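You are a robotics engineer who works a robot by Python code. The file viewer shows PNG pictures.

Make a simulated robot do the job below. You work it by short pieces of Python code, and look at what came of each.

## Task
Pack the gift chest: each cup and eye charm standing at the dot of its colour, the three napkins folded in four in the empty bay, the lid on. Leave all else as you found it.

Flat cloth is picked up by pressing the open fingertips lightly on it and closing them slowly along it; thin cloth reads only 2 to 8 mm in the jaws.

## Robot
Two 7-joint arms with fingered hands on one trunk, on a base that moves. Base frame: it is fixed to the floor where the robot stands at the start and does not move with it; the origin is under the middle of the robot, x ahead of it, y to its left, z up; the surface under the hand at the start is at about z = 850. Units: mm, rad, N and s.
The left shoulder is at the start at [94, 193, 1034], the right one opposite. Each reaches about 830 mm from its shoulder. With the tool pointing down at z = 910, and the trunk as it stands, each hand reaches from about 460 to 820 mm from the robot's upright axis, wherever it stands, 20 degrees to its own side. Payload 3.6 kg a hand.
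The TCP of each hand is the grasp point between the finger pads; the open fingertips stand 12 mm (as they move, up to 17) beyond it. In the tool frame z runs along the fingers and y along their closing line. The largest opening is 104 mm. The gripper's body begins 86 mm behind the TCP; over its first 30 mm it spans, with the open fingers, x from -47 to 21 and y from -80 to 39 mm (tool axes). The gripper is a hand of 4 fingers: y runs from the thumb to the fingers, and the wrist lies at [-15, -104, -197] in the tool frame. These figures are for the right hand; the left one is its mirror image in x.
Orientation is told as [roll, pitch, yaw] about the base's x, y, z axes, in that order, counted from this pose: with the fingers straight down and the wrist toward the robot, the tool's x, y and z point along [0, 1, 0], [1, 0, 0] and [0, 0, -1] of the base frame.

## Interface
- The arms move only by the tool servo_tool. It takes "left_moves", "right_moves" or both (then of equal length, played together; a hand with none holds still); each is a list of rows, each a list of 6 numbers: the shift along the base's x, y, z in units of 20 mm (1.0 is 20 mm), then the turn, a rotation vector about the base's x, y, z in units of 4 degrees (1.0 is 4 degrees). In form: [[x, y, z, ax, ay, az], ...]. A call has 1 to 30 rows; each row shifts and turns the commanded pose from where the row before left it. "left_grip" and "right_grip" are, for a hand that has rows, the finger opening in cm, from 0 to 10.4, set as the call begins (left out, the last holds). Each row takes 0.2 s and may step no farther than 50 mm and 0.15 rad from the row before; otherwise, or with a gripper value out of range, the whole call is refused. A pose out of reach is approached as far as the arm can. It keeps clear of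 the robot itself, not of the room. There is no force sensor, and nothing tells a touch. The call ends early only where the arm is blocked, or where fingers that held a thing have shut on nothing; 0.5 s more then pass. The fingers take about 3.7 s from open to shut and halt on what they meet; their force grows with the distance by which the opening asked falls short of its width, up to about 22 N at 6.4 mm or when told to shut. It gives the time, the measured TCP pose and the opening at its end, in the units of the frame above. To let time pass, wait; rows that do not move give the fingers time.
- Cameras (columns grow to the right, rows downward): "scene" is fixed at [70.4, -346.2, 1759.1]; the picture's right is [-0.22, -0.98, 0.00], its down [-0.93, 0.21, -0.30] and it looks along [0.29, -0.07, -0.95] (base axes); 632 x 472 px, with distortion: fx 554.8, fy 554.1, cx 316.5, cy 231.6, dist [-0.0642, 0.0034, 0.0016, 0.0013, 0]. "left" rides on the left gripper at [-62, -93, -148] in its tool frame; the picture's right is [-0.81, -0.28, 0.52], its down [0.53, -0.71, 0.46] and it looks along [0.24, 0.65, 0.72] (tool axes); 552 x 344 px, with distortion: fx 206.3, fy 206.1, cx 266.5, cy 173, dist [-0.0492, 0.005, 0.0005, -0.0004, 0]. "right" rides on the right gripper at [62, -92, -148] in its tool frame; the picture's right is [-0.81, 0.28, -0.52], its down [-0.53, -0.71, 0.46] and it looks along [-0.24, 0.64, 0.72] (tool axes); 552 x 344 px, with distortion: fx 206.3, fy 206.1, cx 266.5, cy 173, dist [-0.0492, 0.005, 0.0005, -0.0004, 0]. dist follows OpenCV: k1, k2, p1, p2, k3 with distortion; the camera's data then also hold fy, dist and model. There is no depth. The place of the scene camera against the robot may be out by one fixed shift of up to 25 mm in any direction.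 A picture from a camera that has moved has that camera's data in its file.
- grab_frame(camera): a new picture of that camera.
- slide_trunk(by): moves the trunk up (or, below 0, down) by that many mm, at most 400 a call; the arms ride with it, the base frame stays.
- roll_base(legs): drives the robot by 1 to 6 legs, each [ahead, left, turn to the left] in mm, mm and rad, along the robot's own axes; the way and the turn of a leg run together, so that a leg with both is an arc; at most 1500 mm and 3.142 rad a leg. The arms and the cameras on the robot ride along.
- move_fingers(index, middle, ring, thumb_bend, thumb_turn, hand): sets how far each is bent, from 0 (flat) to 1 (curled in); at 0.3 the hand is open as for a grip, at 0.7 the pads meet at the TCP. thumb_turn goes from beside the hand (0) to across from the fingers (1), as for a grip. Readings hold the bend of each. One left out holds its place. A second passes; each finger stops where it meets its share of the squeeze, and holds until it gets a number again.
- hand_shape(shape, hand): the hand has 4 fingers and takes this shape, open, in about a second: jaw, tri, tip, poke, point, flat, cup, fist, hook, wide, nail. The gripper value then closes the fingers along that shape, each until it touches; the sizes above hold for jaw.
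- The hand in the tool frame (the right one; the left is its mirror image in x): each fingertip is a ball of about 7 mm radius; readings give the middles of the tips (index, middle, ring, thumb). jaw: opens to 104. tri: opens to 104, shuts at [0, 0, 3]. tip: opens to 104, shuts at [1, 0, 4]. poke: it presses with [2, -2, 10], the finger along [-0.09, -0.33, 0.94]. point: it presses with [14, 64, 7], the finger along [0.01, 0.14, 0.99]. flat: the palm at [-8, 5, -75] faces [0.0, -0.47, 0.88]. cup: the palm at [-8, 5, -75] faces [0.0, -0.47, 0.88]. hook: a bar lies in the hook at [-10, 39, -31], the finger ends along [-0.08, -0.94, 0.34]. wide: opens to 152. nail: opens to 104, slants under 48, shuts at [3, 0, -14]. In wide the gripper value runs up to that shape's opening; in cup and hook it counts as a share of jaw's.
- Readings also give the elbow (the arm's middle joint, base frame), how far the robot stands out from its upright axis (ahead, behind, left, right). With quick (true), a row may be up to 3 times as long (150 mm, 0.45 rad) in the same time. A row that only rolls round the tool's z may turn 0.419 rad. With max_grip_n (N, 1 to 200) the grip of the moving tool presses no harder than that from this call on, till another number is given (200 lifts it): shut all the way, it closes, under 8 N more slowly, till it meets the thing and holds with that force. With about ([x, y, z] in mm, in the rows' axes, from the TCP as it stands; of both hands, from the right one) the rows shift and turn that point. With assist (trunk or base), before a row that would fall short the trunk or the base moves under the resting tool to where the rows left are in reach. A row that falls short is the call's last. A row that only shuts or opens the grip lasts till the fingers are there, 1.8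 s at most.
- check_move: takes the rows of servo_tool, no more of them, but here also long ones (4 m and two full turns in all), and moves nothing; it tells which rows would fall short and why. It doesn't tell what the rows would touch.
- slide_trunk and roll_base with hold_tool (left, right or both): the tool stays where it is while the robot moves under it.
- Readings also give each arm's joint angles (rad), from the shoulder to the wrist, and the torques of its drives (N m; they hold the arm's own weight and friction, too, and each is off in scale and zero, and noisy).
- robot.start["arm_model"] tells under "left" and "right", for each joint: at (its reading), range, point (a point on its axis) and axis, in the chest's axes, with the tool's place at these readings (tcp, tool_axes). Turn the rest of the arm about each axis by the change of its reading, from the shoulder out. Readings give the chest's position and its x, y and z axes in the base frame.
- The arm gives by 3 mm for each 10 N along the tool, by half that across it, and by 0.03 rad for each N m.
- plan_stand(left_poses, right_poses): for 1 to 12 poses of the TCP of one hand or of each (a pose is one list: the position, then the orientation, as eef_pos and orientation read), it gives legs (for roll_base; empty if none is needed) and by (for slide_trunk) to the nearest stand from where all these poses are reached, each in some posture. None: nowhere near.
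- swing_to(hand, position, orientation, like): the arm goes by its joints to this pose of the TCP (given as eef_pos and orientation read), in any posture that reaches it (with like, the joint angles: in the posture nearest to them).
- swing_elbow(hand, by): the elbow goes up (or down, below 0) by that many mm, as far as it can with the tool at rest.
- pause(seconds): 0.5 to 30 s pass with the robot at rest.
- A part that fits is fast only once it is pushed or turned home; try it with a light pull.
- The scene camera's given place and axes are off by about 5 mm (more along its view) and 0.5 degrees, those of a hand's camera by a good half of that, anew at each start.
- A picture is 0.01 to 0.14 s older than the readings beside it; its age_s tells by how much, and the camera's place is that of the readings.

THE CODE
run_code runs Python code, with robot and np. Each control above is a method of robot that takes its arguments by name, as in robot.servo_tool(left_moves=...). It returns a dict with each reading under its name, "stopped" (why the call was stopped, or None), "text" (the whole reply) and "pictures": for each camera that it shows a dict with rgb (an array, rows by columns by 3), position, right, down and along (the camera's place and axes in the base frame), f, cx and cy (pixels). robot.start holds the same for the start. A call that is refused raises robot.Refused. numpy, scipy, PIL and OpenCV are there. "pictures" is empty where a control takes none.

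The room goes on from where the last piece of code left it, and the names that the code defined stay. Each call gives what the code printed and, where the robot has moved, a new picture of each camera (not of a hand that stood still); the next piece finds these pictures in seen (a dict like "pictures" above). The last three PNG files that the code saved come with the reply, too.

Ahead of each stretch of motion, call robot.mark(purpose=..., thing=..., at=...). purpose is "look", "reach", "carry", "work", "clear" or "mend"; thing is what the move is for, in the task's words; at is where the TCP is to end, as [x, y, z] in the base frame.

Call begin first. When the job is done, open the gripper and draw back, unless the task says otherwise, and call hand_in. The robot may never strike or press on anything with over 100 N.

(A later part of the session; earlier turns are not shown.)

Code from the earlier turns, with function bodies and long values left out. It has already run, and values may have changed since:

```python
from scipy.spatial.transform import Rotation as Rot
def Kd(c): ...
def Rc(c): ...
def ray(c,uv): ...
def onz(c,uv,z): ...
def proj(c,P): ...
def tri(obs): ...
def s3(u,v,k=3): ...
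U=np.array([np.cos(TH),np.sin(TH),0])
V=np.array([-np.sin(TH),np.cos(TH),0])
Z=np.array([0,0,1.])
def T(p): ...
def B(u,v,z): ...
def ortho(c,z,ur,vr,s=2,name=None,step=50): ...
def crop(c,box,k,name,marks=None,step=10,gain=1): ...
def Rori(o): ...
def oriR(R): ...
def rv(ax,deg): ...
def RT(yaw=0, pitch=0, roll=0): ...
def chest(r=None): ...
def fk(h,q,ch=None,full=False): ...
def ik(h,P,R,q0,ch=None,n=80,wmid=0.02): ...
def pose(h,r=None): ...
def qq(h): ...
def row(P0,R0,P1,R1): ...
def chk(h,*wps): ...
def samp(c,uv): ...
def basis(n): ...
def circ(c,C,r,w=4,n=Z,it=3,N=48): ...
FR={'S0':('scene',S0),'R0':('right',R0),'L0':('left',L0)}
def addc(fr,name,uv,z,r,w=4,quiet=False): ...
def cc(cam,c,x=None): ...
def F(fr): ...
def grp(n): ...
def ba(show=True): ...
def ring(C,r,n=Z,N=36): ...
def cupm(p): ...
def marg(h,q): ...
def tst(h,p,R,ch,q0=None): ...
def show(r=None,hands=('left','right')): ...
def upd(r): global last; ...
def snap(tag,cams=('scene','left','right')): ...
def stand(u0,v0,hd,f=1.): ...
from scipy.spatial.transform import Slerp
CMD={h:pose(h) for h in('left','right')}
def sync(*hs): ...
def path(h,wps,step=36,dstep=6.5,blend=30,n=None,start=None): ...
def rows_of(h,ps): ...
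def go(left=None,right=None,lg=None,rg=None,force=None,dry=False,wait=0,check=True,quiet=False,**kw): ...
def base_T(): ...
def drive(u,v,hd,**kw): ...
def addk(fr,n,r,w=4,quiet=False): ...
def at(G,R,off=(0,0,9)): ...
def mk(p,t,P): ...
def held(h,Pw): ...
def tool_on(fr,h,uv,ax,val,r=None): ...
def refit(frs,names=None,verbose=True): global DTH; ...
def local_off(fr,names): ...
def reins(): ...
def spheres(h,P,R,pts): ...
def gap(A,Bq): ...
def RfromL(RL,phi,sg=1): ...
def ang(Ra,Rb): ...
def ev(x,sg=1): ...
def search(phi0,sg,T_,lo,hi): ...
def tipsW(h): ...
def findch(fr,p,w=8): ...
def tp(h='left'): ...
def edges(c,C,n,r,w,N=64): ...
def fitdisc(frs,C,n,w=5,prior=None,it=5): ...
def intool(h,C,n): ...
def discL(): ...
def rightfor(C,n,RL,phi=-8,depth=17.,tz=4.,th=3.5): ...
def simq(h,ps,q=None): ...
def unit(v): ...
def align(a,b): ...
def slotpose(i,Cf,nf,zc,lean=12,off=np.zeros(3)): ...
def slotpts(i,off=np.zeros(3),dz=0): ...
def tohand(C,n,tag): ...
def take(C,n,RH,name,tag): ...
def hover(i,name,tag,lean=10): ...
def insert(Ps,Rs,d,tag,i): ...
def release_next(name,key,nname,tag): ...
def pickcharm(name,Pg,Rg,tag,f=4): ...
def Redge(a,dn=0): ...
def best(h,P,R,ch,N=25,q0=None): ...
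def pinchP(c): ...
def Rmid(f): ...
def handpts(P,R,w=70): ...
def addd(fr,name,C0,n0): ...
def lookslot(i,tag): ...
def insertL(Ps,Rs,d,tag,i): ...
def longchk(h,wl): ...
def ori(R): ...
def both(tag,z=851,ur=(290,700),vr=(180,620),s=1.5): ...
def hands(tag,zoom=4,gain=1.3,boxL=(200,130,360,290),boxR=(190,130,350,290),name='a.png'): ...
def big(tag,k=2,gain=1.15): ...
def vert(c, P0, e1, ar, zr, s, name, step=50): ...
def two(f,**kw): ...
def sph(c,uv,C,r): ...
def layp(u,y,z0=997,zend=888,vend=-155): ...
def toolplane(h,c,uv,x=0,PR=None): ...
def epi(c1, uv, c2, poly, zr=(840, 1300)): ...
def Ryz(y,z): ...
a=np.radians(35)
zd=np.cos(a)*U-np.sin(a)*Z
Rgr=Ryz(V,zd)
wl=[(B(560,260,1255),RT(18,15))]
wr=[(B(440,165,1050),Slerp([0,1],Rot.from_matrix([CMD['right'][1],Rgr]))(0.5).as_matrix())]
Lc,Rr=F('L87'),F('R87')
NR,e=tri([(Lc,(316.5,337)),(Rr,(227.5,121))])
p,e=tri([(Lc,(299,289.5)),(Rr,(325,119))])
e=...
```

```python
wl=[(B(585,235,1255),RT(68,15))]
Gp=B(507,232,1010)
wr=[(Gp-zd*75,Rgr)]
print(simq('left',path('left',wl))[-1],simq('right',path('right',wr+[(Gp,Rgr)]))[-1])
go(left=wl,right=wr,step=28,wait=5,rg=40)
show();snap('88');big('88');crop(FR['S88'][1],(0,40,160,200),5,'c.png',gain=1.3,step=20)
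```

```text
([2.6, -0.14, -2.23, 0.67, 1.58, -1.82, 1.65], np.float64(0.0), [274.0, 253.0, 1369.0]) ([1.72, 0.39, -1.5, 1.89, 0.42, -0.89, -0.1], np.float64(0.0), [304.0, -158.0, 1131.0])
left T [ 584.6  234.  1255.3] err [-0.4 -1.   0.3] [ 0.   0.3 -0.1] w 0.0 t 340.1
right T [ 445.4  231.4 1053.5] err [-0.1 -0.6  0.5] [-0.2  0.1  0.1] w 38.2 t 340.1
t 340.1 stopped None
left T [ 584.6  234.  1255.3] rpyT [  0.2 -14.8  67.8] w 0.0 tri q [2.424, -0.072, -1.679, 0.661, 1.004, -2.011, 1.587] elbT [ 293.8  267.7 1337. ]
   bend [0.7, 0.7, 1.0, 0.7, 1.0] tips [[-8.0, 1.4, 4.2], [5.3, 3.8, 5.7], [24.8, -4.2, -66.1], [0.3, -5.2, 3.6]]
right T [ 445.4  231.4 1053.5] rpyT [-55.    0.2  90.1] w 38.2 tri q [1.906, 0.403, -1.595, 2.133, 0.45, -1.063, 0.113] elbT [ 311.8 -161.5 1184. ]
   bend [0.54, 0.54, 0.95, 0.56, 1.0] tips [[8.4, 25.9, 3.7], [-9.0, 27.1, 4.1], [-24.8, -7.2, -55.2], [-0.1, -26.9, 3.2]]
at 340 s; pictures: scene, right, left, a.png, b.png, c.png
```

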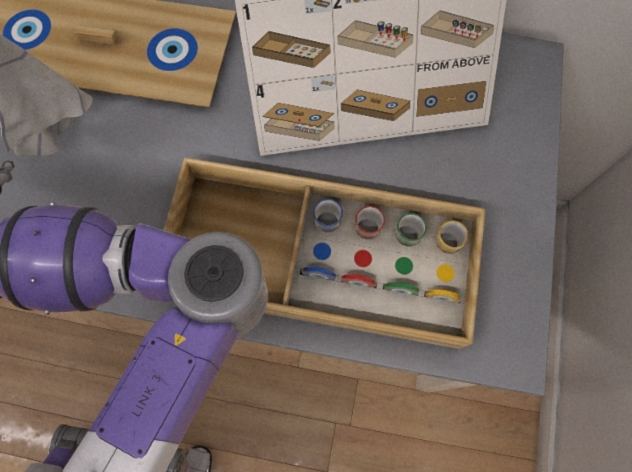

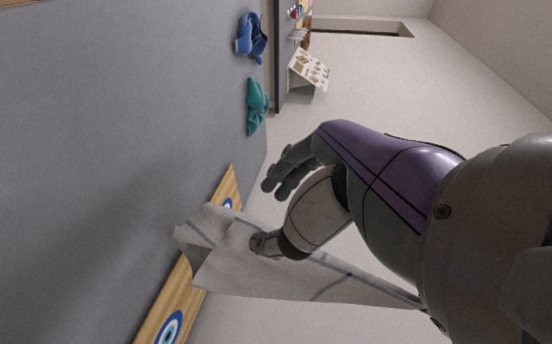

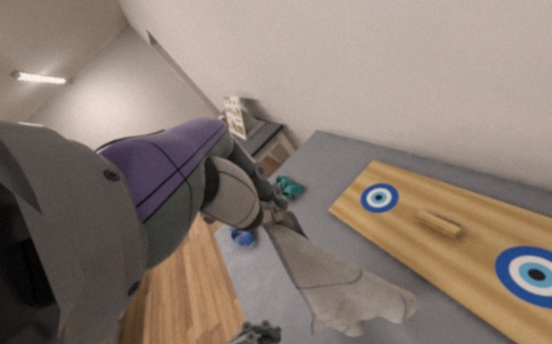

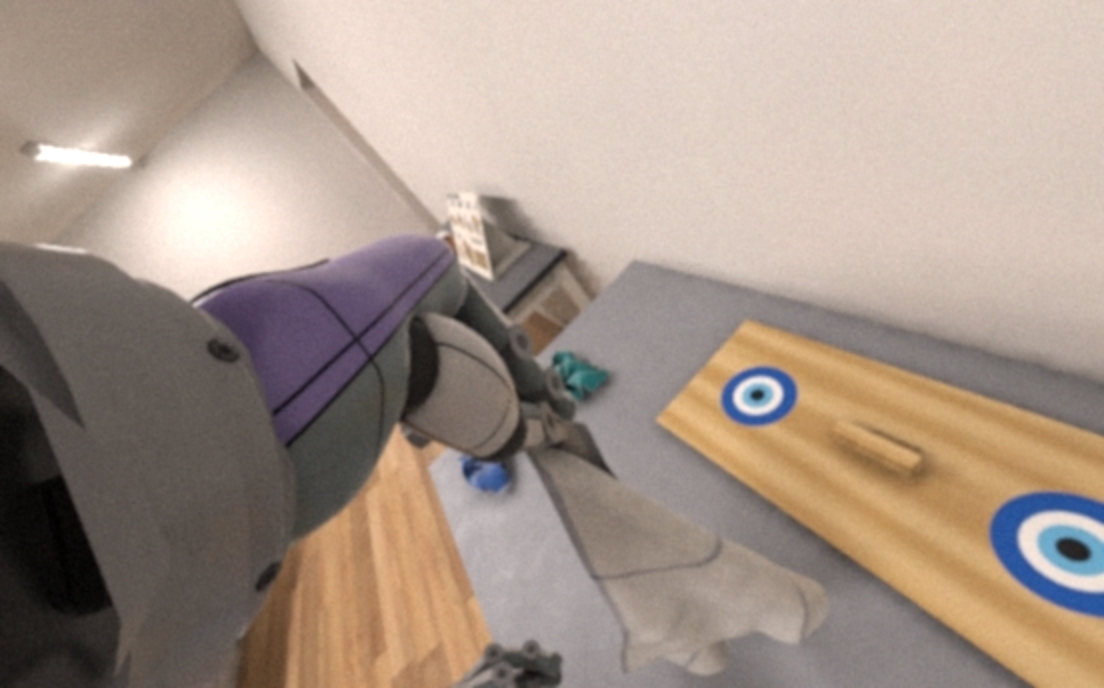

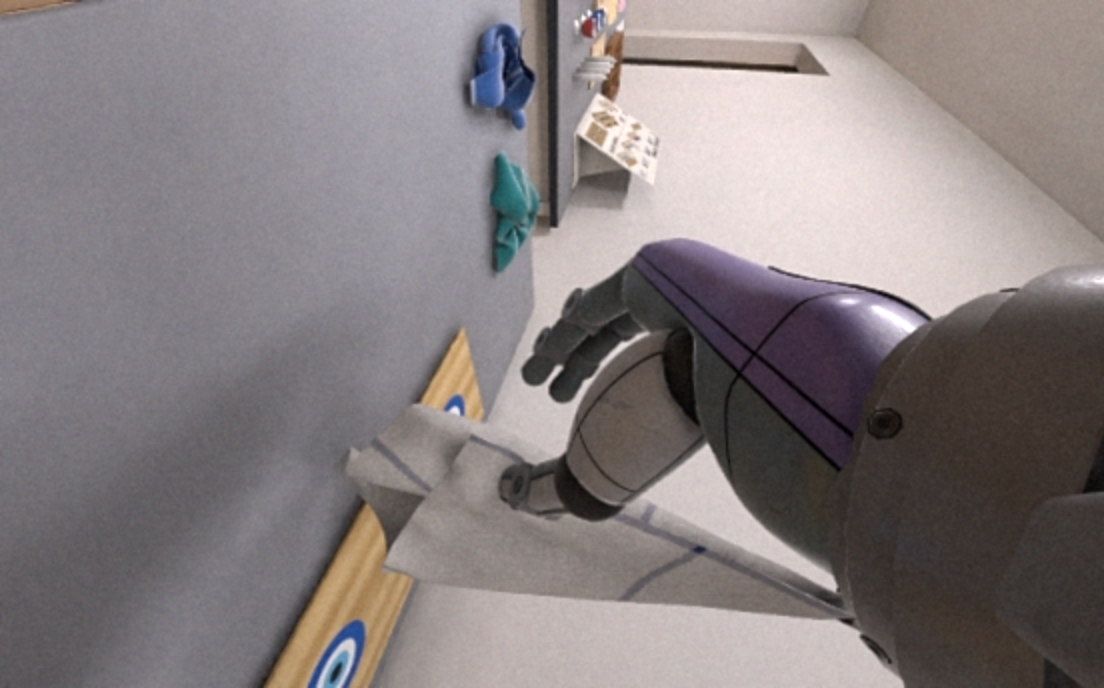

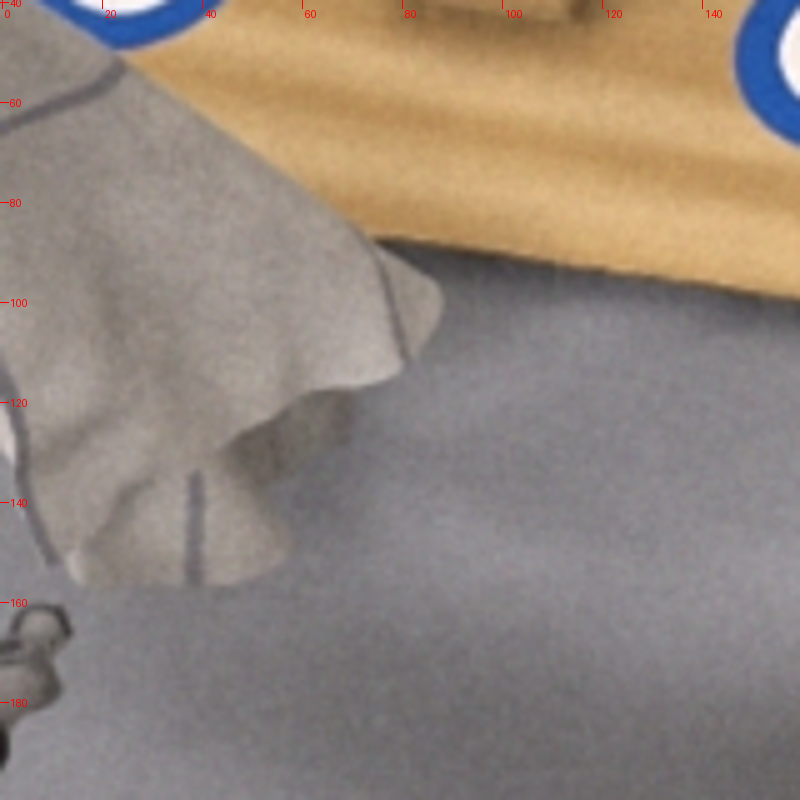

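```python
Lc,Rr,S=F('L88'),F('R88'),F('S88')
NR,e=tri([(Lc,(312.5,336)),(Rr,(235.5,218)),(S,(10,153))]);print('NR',T(NR),e)
for uv in ((228,230),(215,246)):
    P,e,q=epi(Rr,uv,S,[(10,153),(16,147),(24,138),(35,133),(44,129),(60,118),(80,113)]);print('hem',T(P),e,q)
for uv in ((3,135),(4,125),(1,112)):
    P,e,q=epi(S,uv,Lc,[(312,336),(312,325),(313,316),(306,302),(298,289)]);print('border',T(P),e,q)
crop(FR['R88'][1],(170,180,310,300),7,'a.png',gain=1.4)
```

```text
NR [ 483.8  236.4 1012.1] [0.5, 1.9, 1.4]
hem [ 505.   231.7 1003.1] 0.1 [ 19.5 143. ]
hem [537.9 221.  983.3] 0.1 [ 39.1 131.3]
border [ 501.7  241.9 1032. ] 0.0 [312.4 322. ]
border [ 505.5  225.5 1060.8] 0.1 [312.1 326.3]
border [ 517.8  226.4 1076.2] 0.0 [312.9 316.7]
at 340 s; pictures: a.png
```

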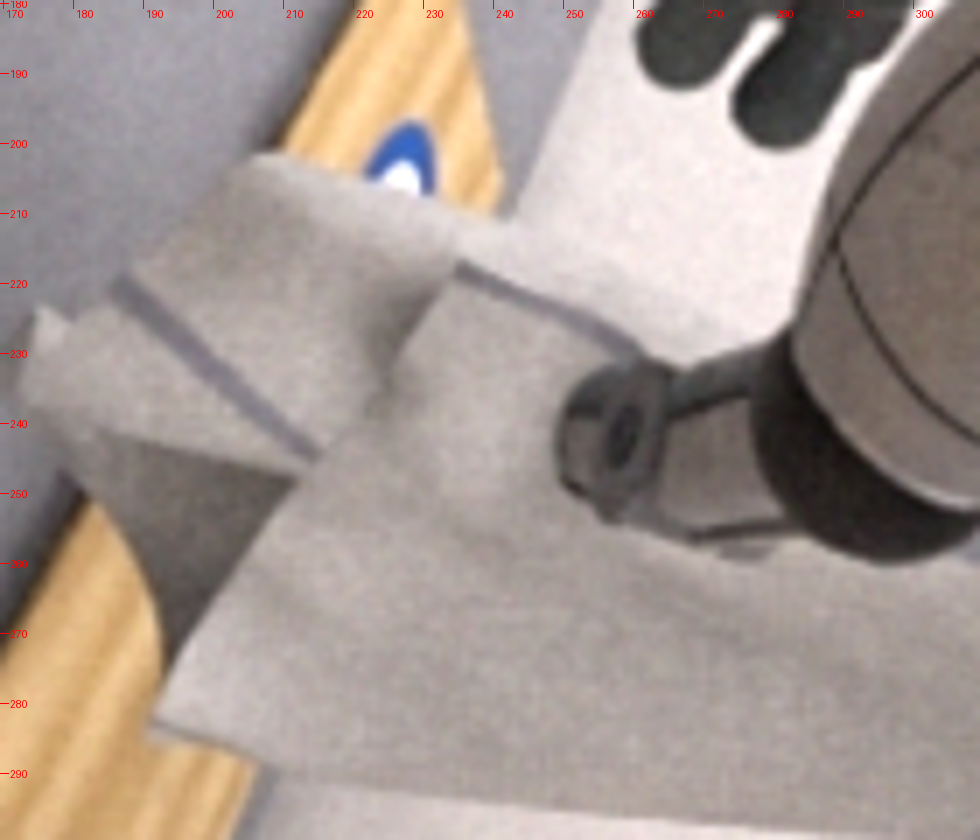

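```python
G=B(501,232,1019)
mk('mend','white napkin',G)
go(right=[(G,Rgr)],step=18,rg=30)
snap('89')
go(right=[],rg=0,force=16,wait=6)
show();snap('90')
crop(FR['R89'][1],(200,150,330,270),7,'a.png',gain=1.4);crop(FR['R90'][1],(200,150,330,270),7,'b.png',gain=1.4)
crop(FR['L90'][1],(270,260,420,344),7,'c.png',gain=1.5)
```

```text
right T [ 500.7  231.5 1018.7] err [-0.3 -0.5 -0.3] [-0.2  0.1  0.1] w 27.4 t 342.0
right T [ 501.   231.5 1019.2] err [-0.  -0.5  0.2] [-0.2  0.1 -0. ] w 0.0 t 345.0
t 345.0 stopped None
left T [ 584.6  234.  1255.2] rpyT [  0.2 -14.8  67.8] w 0.0 tri q [2.424, -0.072, -1.679, 0.663, 1.004, -2.011, 1.588] elbT [ 293.8  267.7 1337. ]
   bend [0.7, 0.7, 1.0, 0.7, 1.0] tips [[-8.0, 1.4, 4.2], [5.3, 3.8, 5.7], [24.8, -4.2, -66.1], [0.3, -5.2, 3.6]]
right T [ 501.   231.5 1019.2] rpyT [-55.    0.2  90. ] w 0.0 tri q [1.847, 0.394, -1.623, 1.918, 0.424, -0.871, 0.031] elbT [ 310.6 -158.7 1165. ]
   bend [0.71, 0.71, 1.0, 0.7, 1.0] tips [[11.1, -1.1, 2.7], [-10.1, 2.3, 4.3], [-24.9, -3.5, -66.4], [0.0, -4.8, 3.3]]
at 345 s; pictures: scene, right, a.png, b.png, c.png
```

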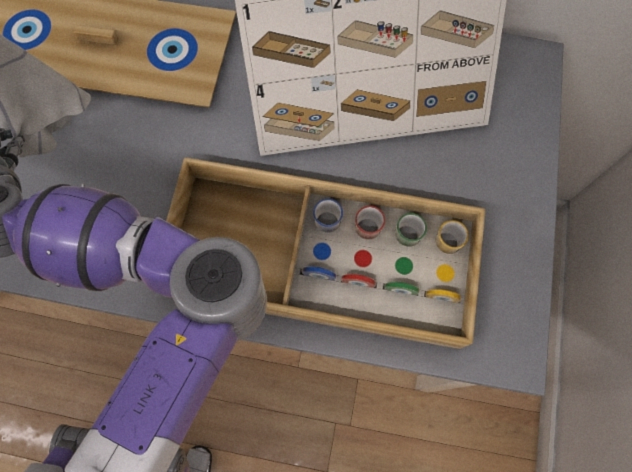

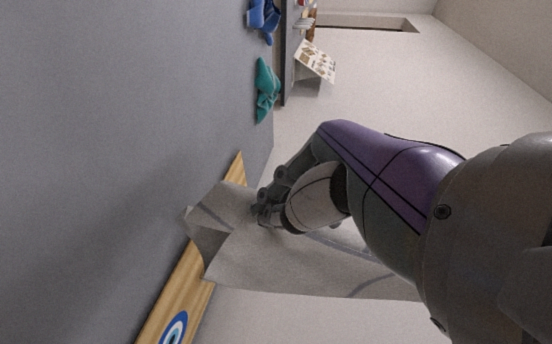

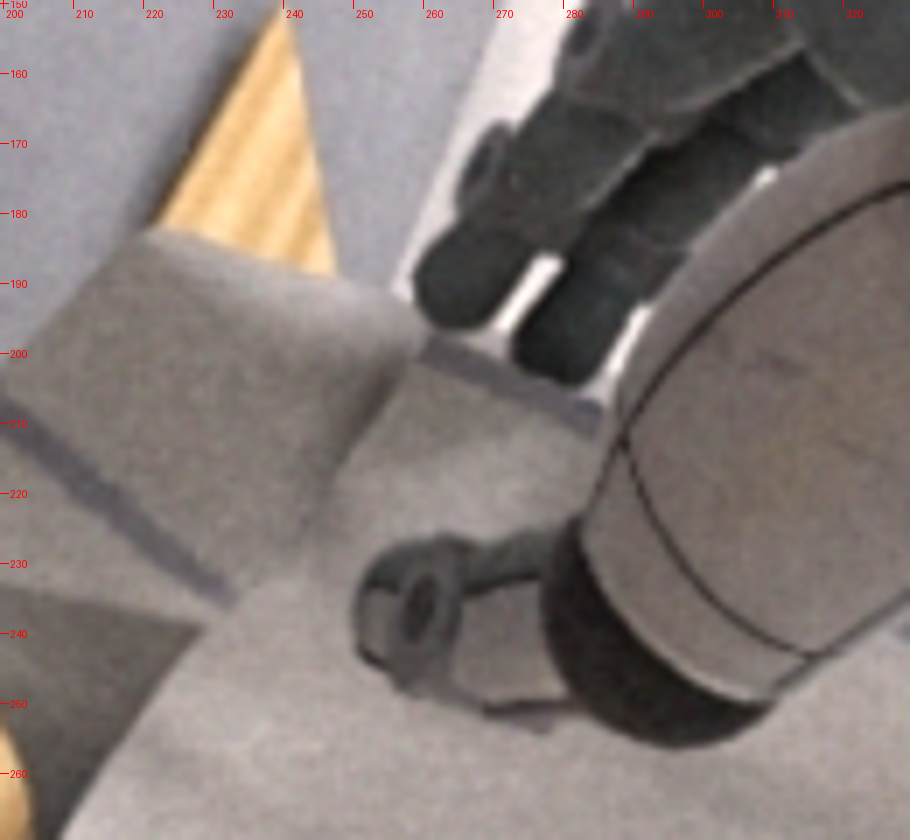

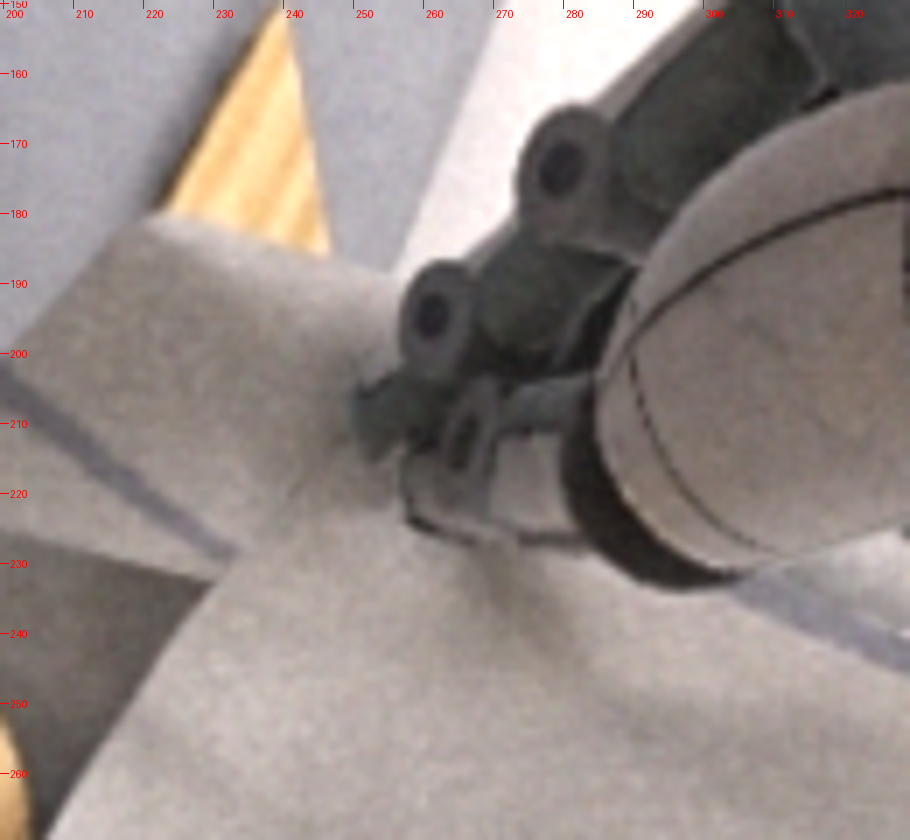

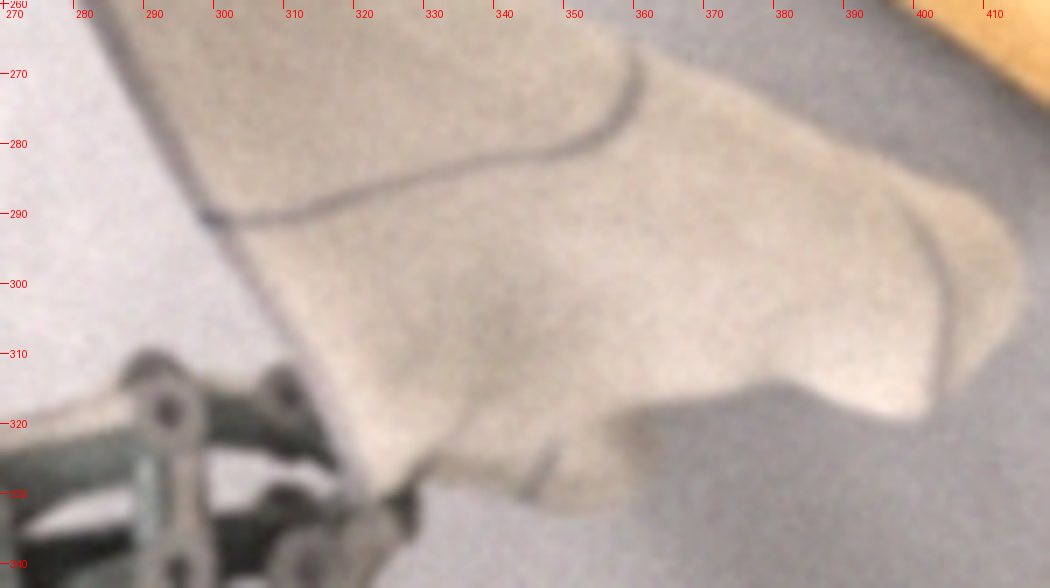

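```python
mk('mend','white napkin',B(520,110,1190))
def sl(R0,R1,f): return Slerp([0,1],Rot.from_matrix([R0,R1]))(f).as_matrix()
RL0=CMD['left'][1];RL1=RT(15,10);RR1=RT(35,10)
wl=[(B(565,290,1235),sl(RL0,RL1,.4)),(B(535,340,1210),sl(RL0,RL1,.8)),(B(520,358,1190),RL1)]
wr=[(B(505,175,1045),sl(Rgr,RR1,.4)),(B(515,120,1125),sl(Rgr,RR1,.8)),(B(520,110,1190),RR1)]
pl=path('left',wl,n=14);pr=path('right',wr,n=14);print([round(np.linalg.norm(a[0]-b[0])) for a,b in zip(pl,pr)])
go(left=wl,right=wr,n=14,wait=4)
show();snap('91');big('91');crop(FR['S91'][1],(0,40,200,240),4,'c.png',gain=1.3,step=20)
```

```text
[246, 239, 233, 230, 229, 226, 222, 220, 223, 229, 235, 238, 244, 248]
left T [ 520.1  352.1 1191.5] err [ 0.1 -5.9  1.5] [-0.5  0.2  0. ] w 0.0 t 348.7
right T [ 517.2  114.5 1191.2] err [-2.8  4.5  1.2] [0.5 0.  1.2] w 0.0 t 348.7
t 348.7 stopped None
left T [ 520.1  352.1 1191.5] rpyT [-0.5 -9.9 15.1] w 0.0 tri q [2.491, 0.913, -1.696, 1.866, 1.178, -1.429, 1.211] elbT [ 198.7  548.  1309. ]
   bend [0.69, 0.75, 1.0, 0.7, 1.0] tips [[-10.0, 2.5, 4.4], [10.0, -8.6, -1.5], [24.8, -4.2, -66.1], [-4.9, -5.9, 4.6]]
right T [ 517.2  114.5 1191.2] rpyT [  0.5 -10.1  36.1] w 0.0 tri q [2.072, 0.565, -1.169, 1.702, 1.293, -1.281, 0.527] elbT [ 291.6 -210.5 1244. ]
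   bend [0.72, 0.65, 1.0, 0.7, 1.0] tips [[9.3, -2.7, 1.9], [-7.7, 9.5, 7.1], [-24.9, -3.5, -66.4], [-2.9, 1.8, 1.2]]
at 349 s; pictures: scene, right, left, a.png, b.png, c.png
```

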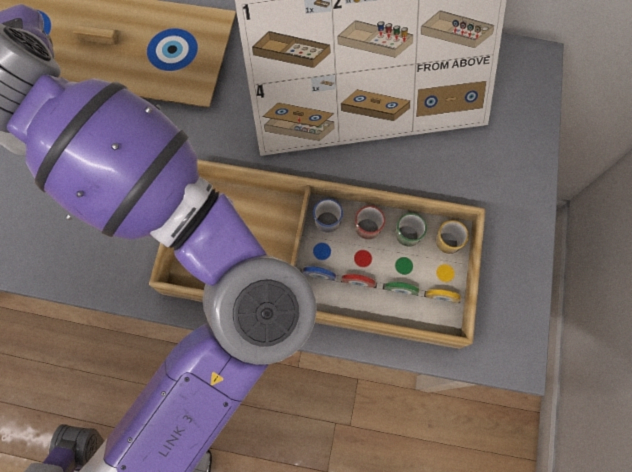

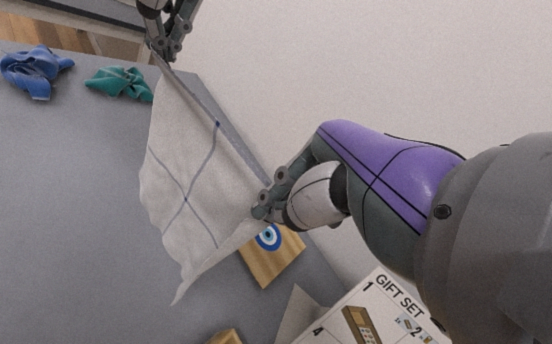

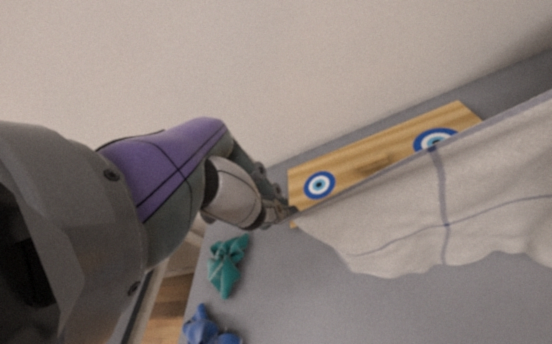

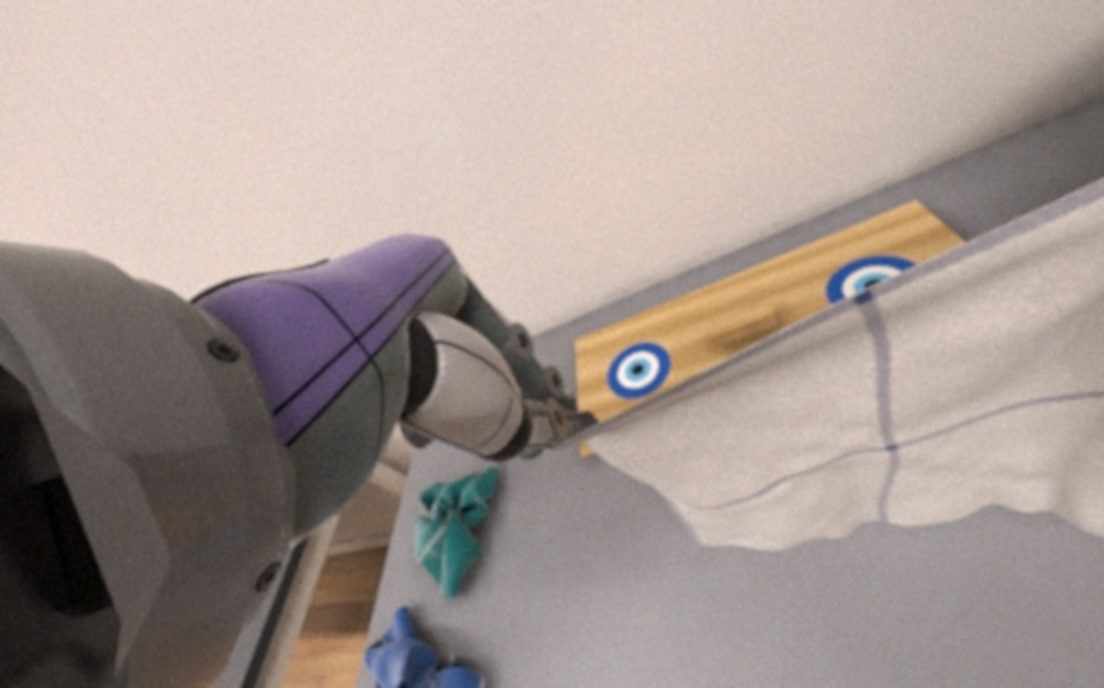

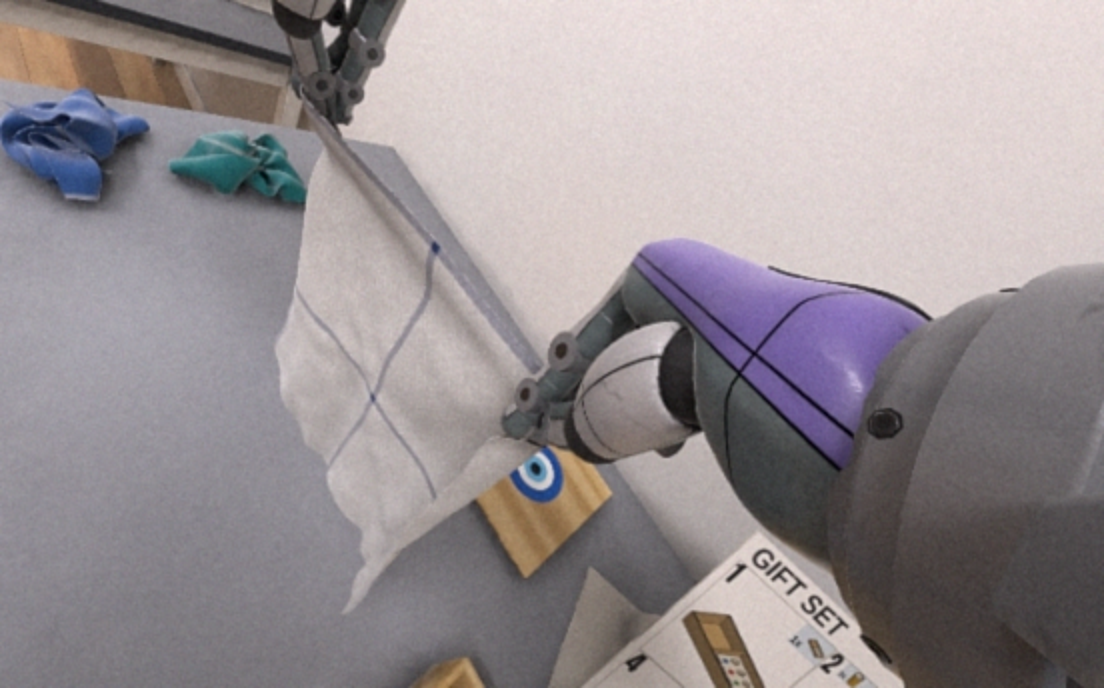

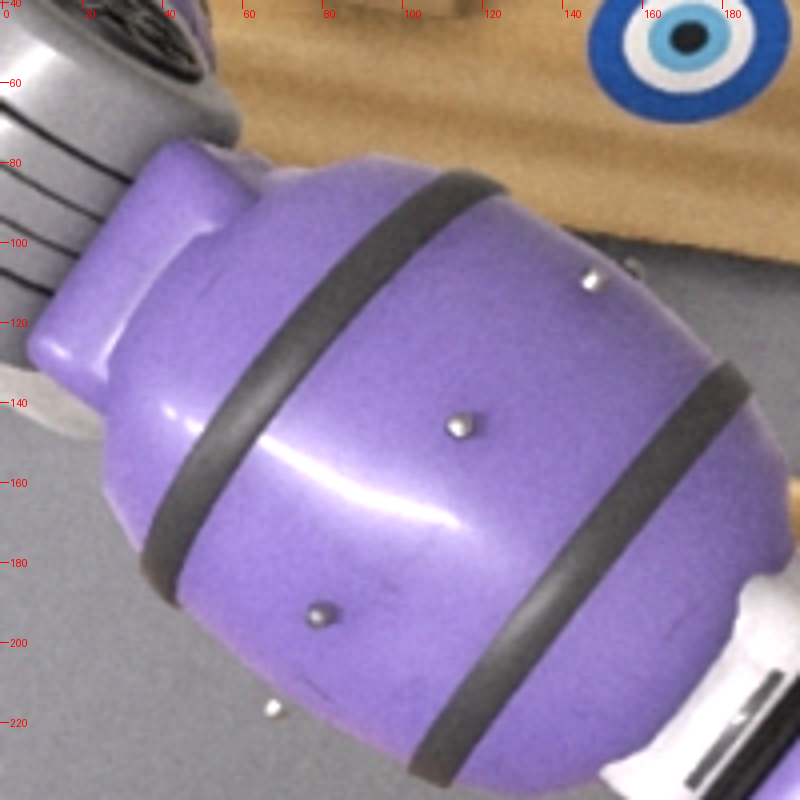

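```python
go(left=[(B(520,348,1190),RT(5,10))],right=[(B(520,120,1190),RT(30,10))],n=3,wait=2)
show();snap('92')
crop(FR['L92'][1],(260,60,552,300),4,'a.png',gain=1.4,step=20);crop(FR['R92'][1],(100,20,320,320),4,'b.png',gain=1.25,step=20)
```

```text
left T [ 519.3  345.7 1191.1] err [-0.7 -2.3  1.1] [-0.4  0.   0.1] w 0.0 t 352.8
right T [ 519.   119.8 1191. ] err [-1.  -0.2  1. ] [0.2 0.2 0.3] w 0.0 t 352.8
t 352.8 stopped None
left T [ 519.3  345.7 1191.1] rpyT [ -0.4 -10.1   5.1] w 0.0 tri q [2.466, 0.96, -1.663, 1.873, 1.223, -1.319, 1.037] elbT [ 190.2  557.4 1300. ]
   bend [0.69, 0.75, 1.0, 0.7, 1.0] tips [[-10.0, 2.5, 4.4], [10.0, -8.6, -1.5], [24.8, -4.2, -66.1], [-4.6, -6.0, 3.8]]
right T [ 519.   119.8 1191. ] rpyT [ 0.2 -9.8 30.3] w 0.0 tri q [2.093, 0.532, -1.194, 1.712, 1.216, -1.33, 0.663] elbT [ 295.2 -201.3 1249. ]
   bend [0.72, 0.64, 1.0, 0.7, 1.0] tips [[8.2, -5.5, 0.9], [-8.7, 9.9, 8.2], [-24.9, -3.5, -66.4], [-4.8, 1.5, 1.4]]
at 353 s; pictures: scene, right, left, a.png, b.png
```

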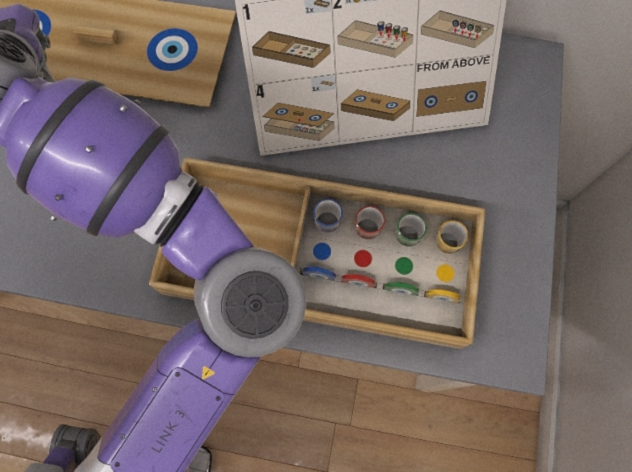

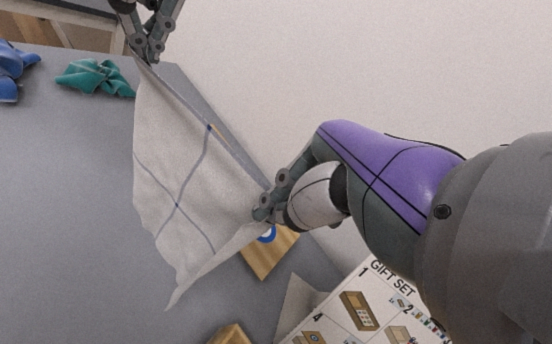

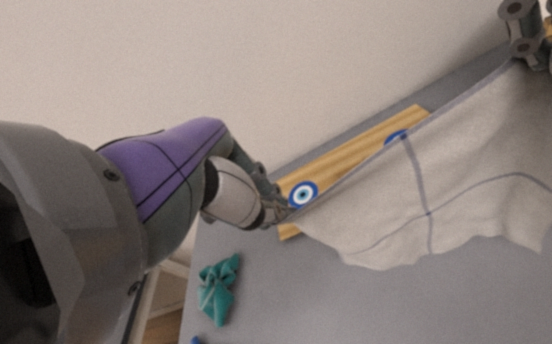

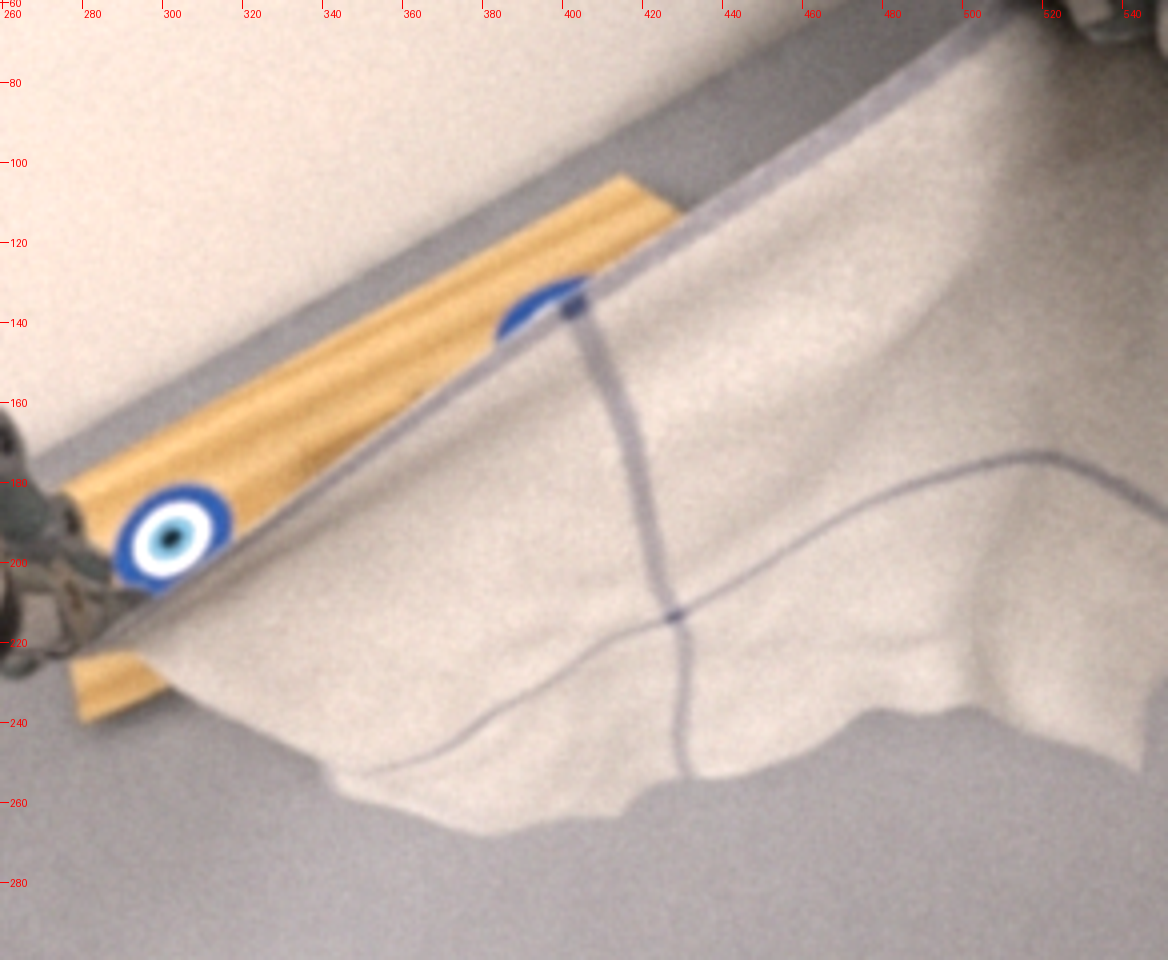

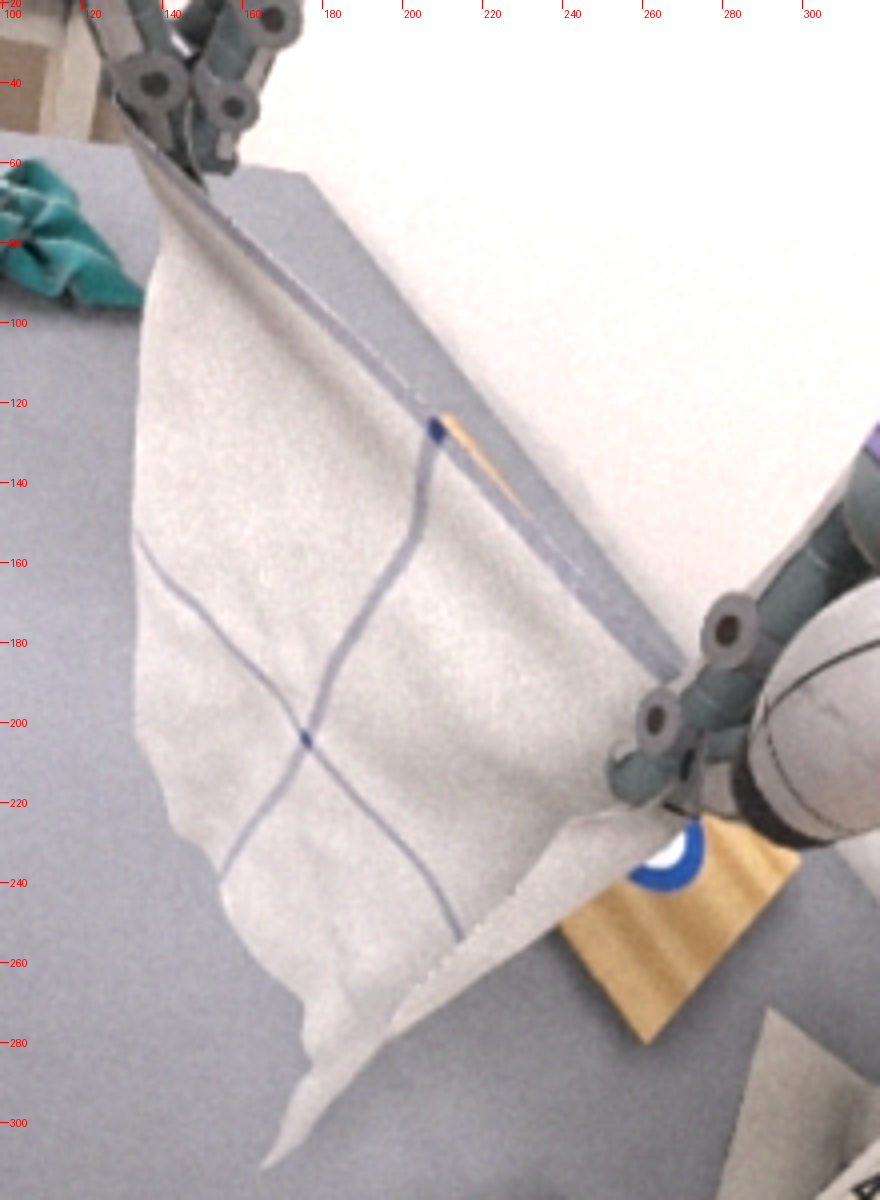

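```python
Lc,Rr=F('L92'),F('R92')
for nme,a,b in (('top',(402.5,136),(208.5,127)),('centre',(428,213.5),(176,204.5)),('bottom',(430,254),(154.5,240)),('FR',(544,252),(165,311)),('FL?',(381,268),(133,202)),('leftmid',(348,253),(134,153))):
    p,e=tri([(Lc,a),(Rr,b)]);print(nme,T(p),e)
```

```text
top [ 526.5  224.  1189.3] [0.2, 0.2]
centre [ 529.4  211.9 1042.7] [0.0, 0.0]
bottom [531.9 215.  891.6] [0.3, 0.2]
FR [480.2  99.7 916.2] [0.8, 0.6]
FL? [529.1 296.5 912. ] [0.7, 0.6]
leftmid [ 523.2  320.5 1034. ] [0.4, 0.4]
at 353 s; pictures: none, as the robot has not moved
```

```python
def slay(v,R,u0=395,L=298,off=22):
    x=(L+off)/2
    return [(B(u0-12,v,852+L+8),R,20),(B(u0-2,v,852+L-14),R,16),(B(u0+x-8,v,852+L-x+12),R,20),
            (B(u0+x-22,v,852+L-x+2),R,14),(B(u0+(x+off)/2,v,852+(L-x)*.66),R,18),(B(u0+off+14,v,885),R,16),(B(u0+off,v,867),R,10)]
for yl,pl_,yr in ((55,15,80),(45,20,75),(60,25,80)):
    wl=slay(345,RT(yl,pl_));wr=slay(118,RT(yr,10))
    print(yl,pl_,longchk('left',wl),'|',longchk('right',wr))
for x in simq('left',path('left',slay(345,RT(55,20))))[::4]: print(x)
```

```text
55 15 every row is in reach | every row is in reach
45 20 every row is in reach | every row is in reach
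60 25 every row is in reach | every row is in reach
([2.43, 0.97, -1.62, 1.92, 1.17, -1.39, 1.1], np.float64(0.0), [192.0, 559.0, 1295.0])
([2.59, 0.88, -1.8, 2.2, 1.11, -1.77, 1.73], np.float64(0.0), [196.0, 541.0, 1329.0])
([2.83, 0.61, -2.12, 2.29, 1.4, -1.89, 2.36], np.float64(0.0), [201.0, 478.0, 1401.0])
([2.69, 0.54, -2.23, 2.16, 1.25, -1.79, 2.38], np.float64(0.0), [234.0, 461.0, 1377.0])
([2.47, 0.51, -2.2, 1.94, 1.08, -1.74, 2.31], np.float64(0.0), [270.0, 451.0, 1325.0])
([2.23, 0.49, -2.09, 1.71, 0.9, -1.72, 2.21], np.float64(0.0), [293.0, 443.0, 1264.0])
([2.2, 0.5, -2.19, 1.87, 0.88, -1.74, 2.41], np.float64(0.0), [293.0, 447.0, 1252.0])
([2.1, 0.5, -2.24, 1.97, 0.82, -1.79, 2.57], np.float64(0.0), [295.0, 449.0, 1223.0])
([1.98, 0.51, -2.24, 2.02, 0.73, -1.85, 2.65], np.float64(0.0), [293.0, 452.0, 1189.0])
at 354 s; pictures: scene
```

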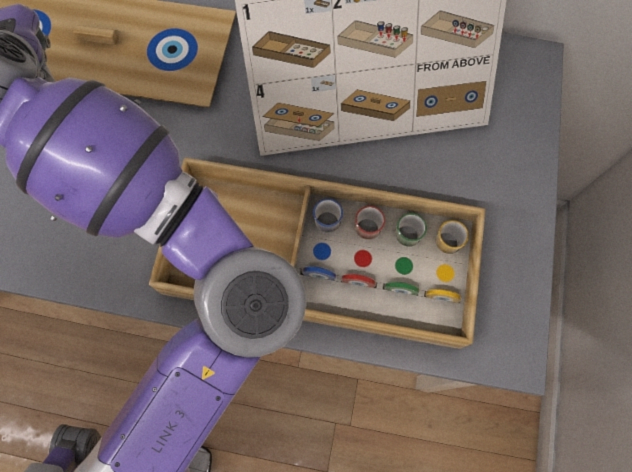

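```python
RLs,RRs=RT(55,20),RT(80,10)
mk('mend','white napkin',B(385,350,1168))
go(left=[(B(385,350,1168),RLs)],right=[(B(385,118,1168),RRs)],step=22,wait=4)
show();snap('93');big('93');crop(FR['S93'][1],(0,100,200,300),4,'c.png',gain=1.3,step=20)
```

```text
left T [ 384.6  348.8 1168.5] err [-0.4 -1.2  0.5] [0.1 0.3 0.3] w 0.0 t 356.4
right T [ 385.1  117.4 1168.3] err [ 0.1 -0.6  0.3] [ 0.1  0.  -0.2] w 0.0 t 356.4
t 356.4 stopped None
left T [ 384.6  348.8 1168.5] rpyT [  0.3 -19.8  55.2] w 0.0 tri q [2.763, 0.679, -1.984, 2.279, 1.386, -2.012, 2.29] elbT [ 204.7  493.9 1382. ]
   bend [0.69, 0.75, 1.0, 0.7, 1.0] tips [[-10.4, 2.8, 4.1], [10.0, -8.6, -1.5], [24.8, -4.2, -66.1], [-4.2, -6.2, 2.9]]
right T [ 385.1  117.4 1168.3] rpyT [  0.1 -10.1  79.8] w 0.0 tri q [1.909, 0.709, -1.009, 1.937, 1.81, -1.25, -0.131] elbT [ 269.7 -250.5 1204. ]
   bend [0.72, 0.65, 1.0, 0.7, 1.0] tips [[7.9, -5.5, 1.4], [-8.7, 9.9, 8.2], [-24.9, -3.5, -66.4], [-3.8, 2.2, 1.0]]
at 357 s; pictures: scene, right, left, a.png, b.png, c.png
```

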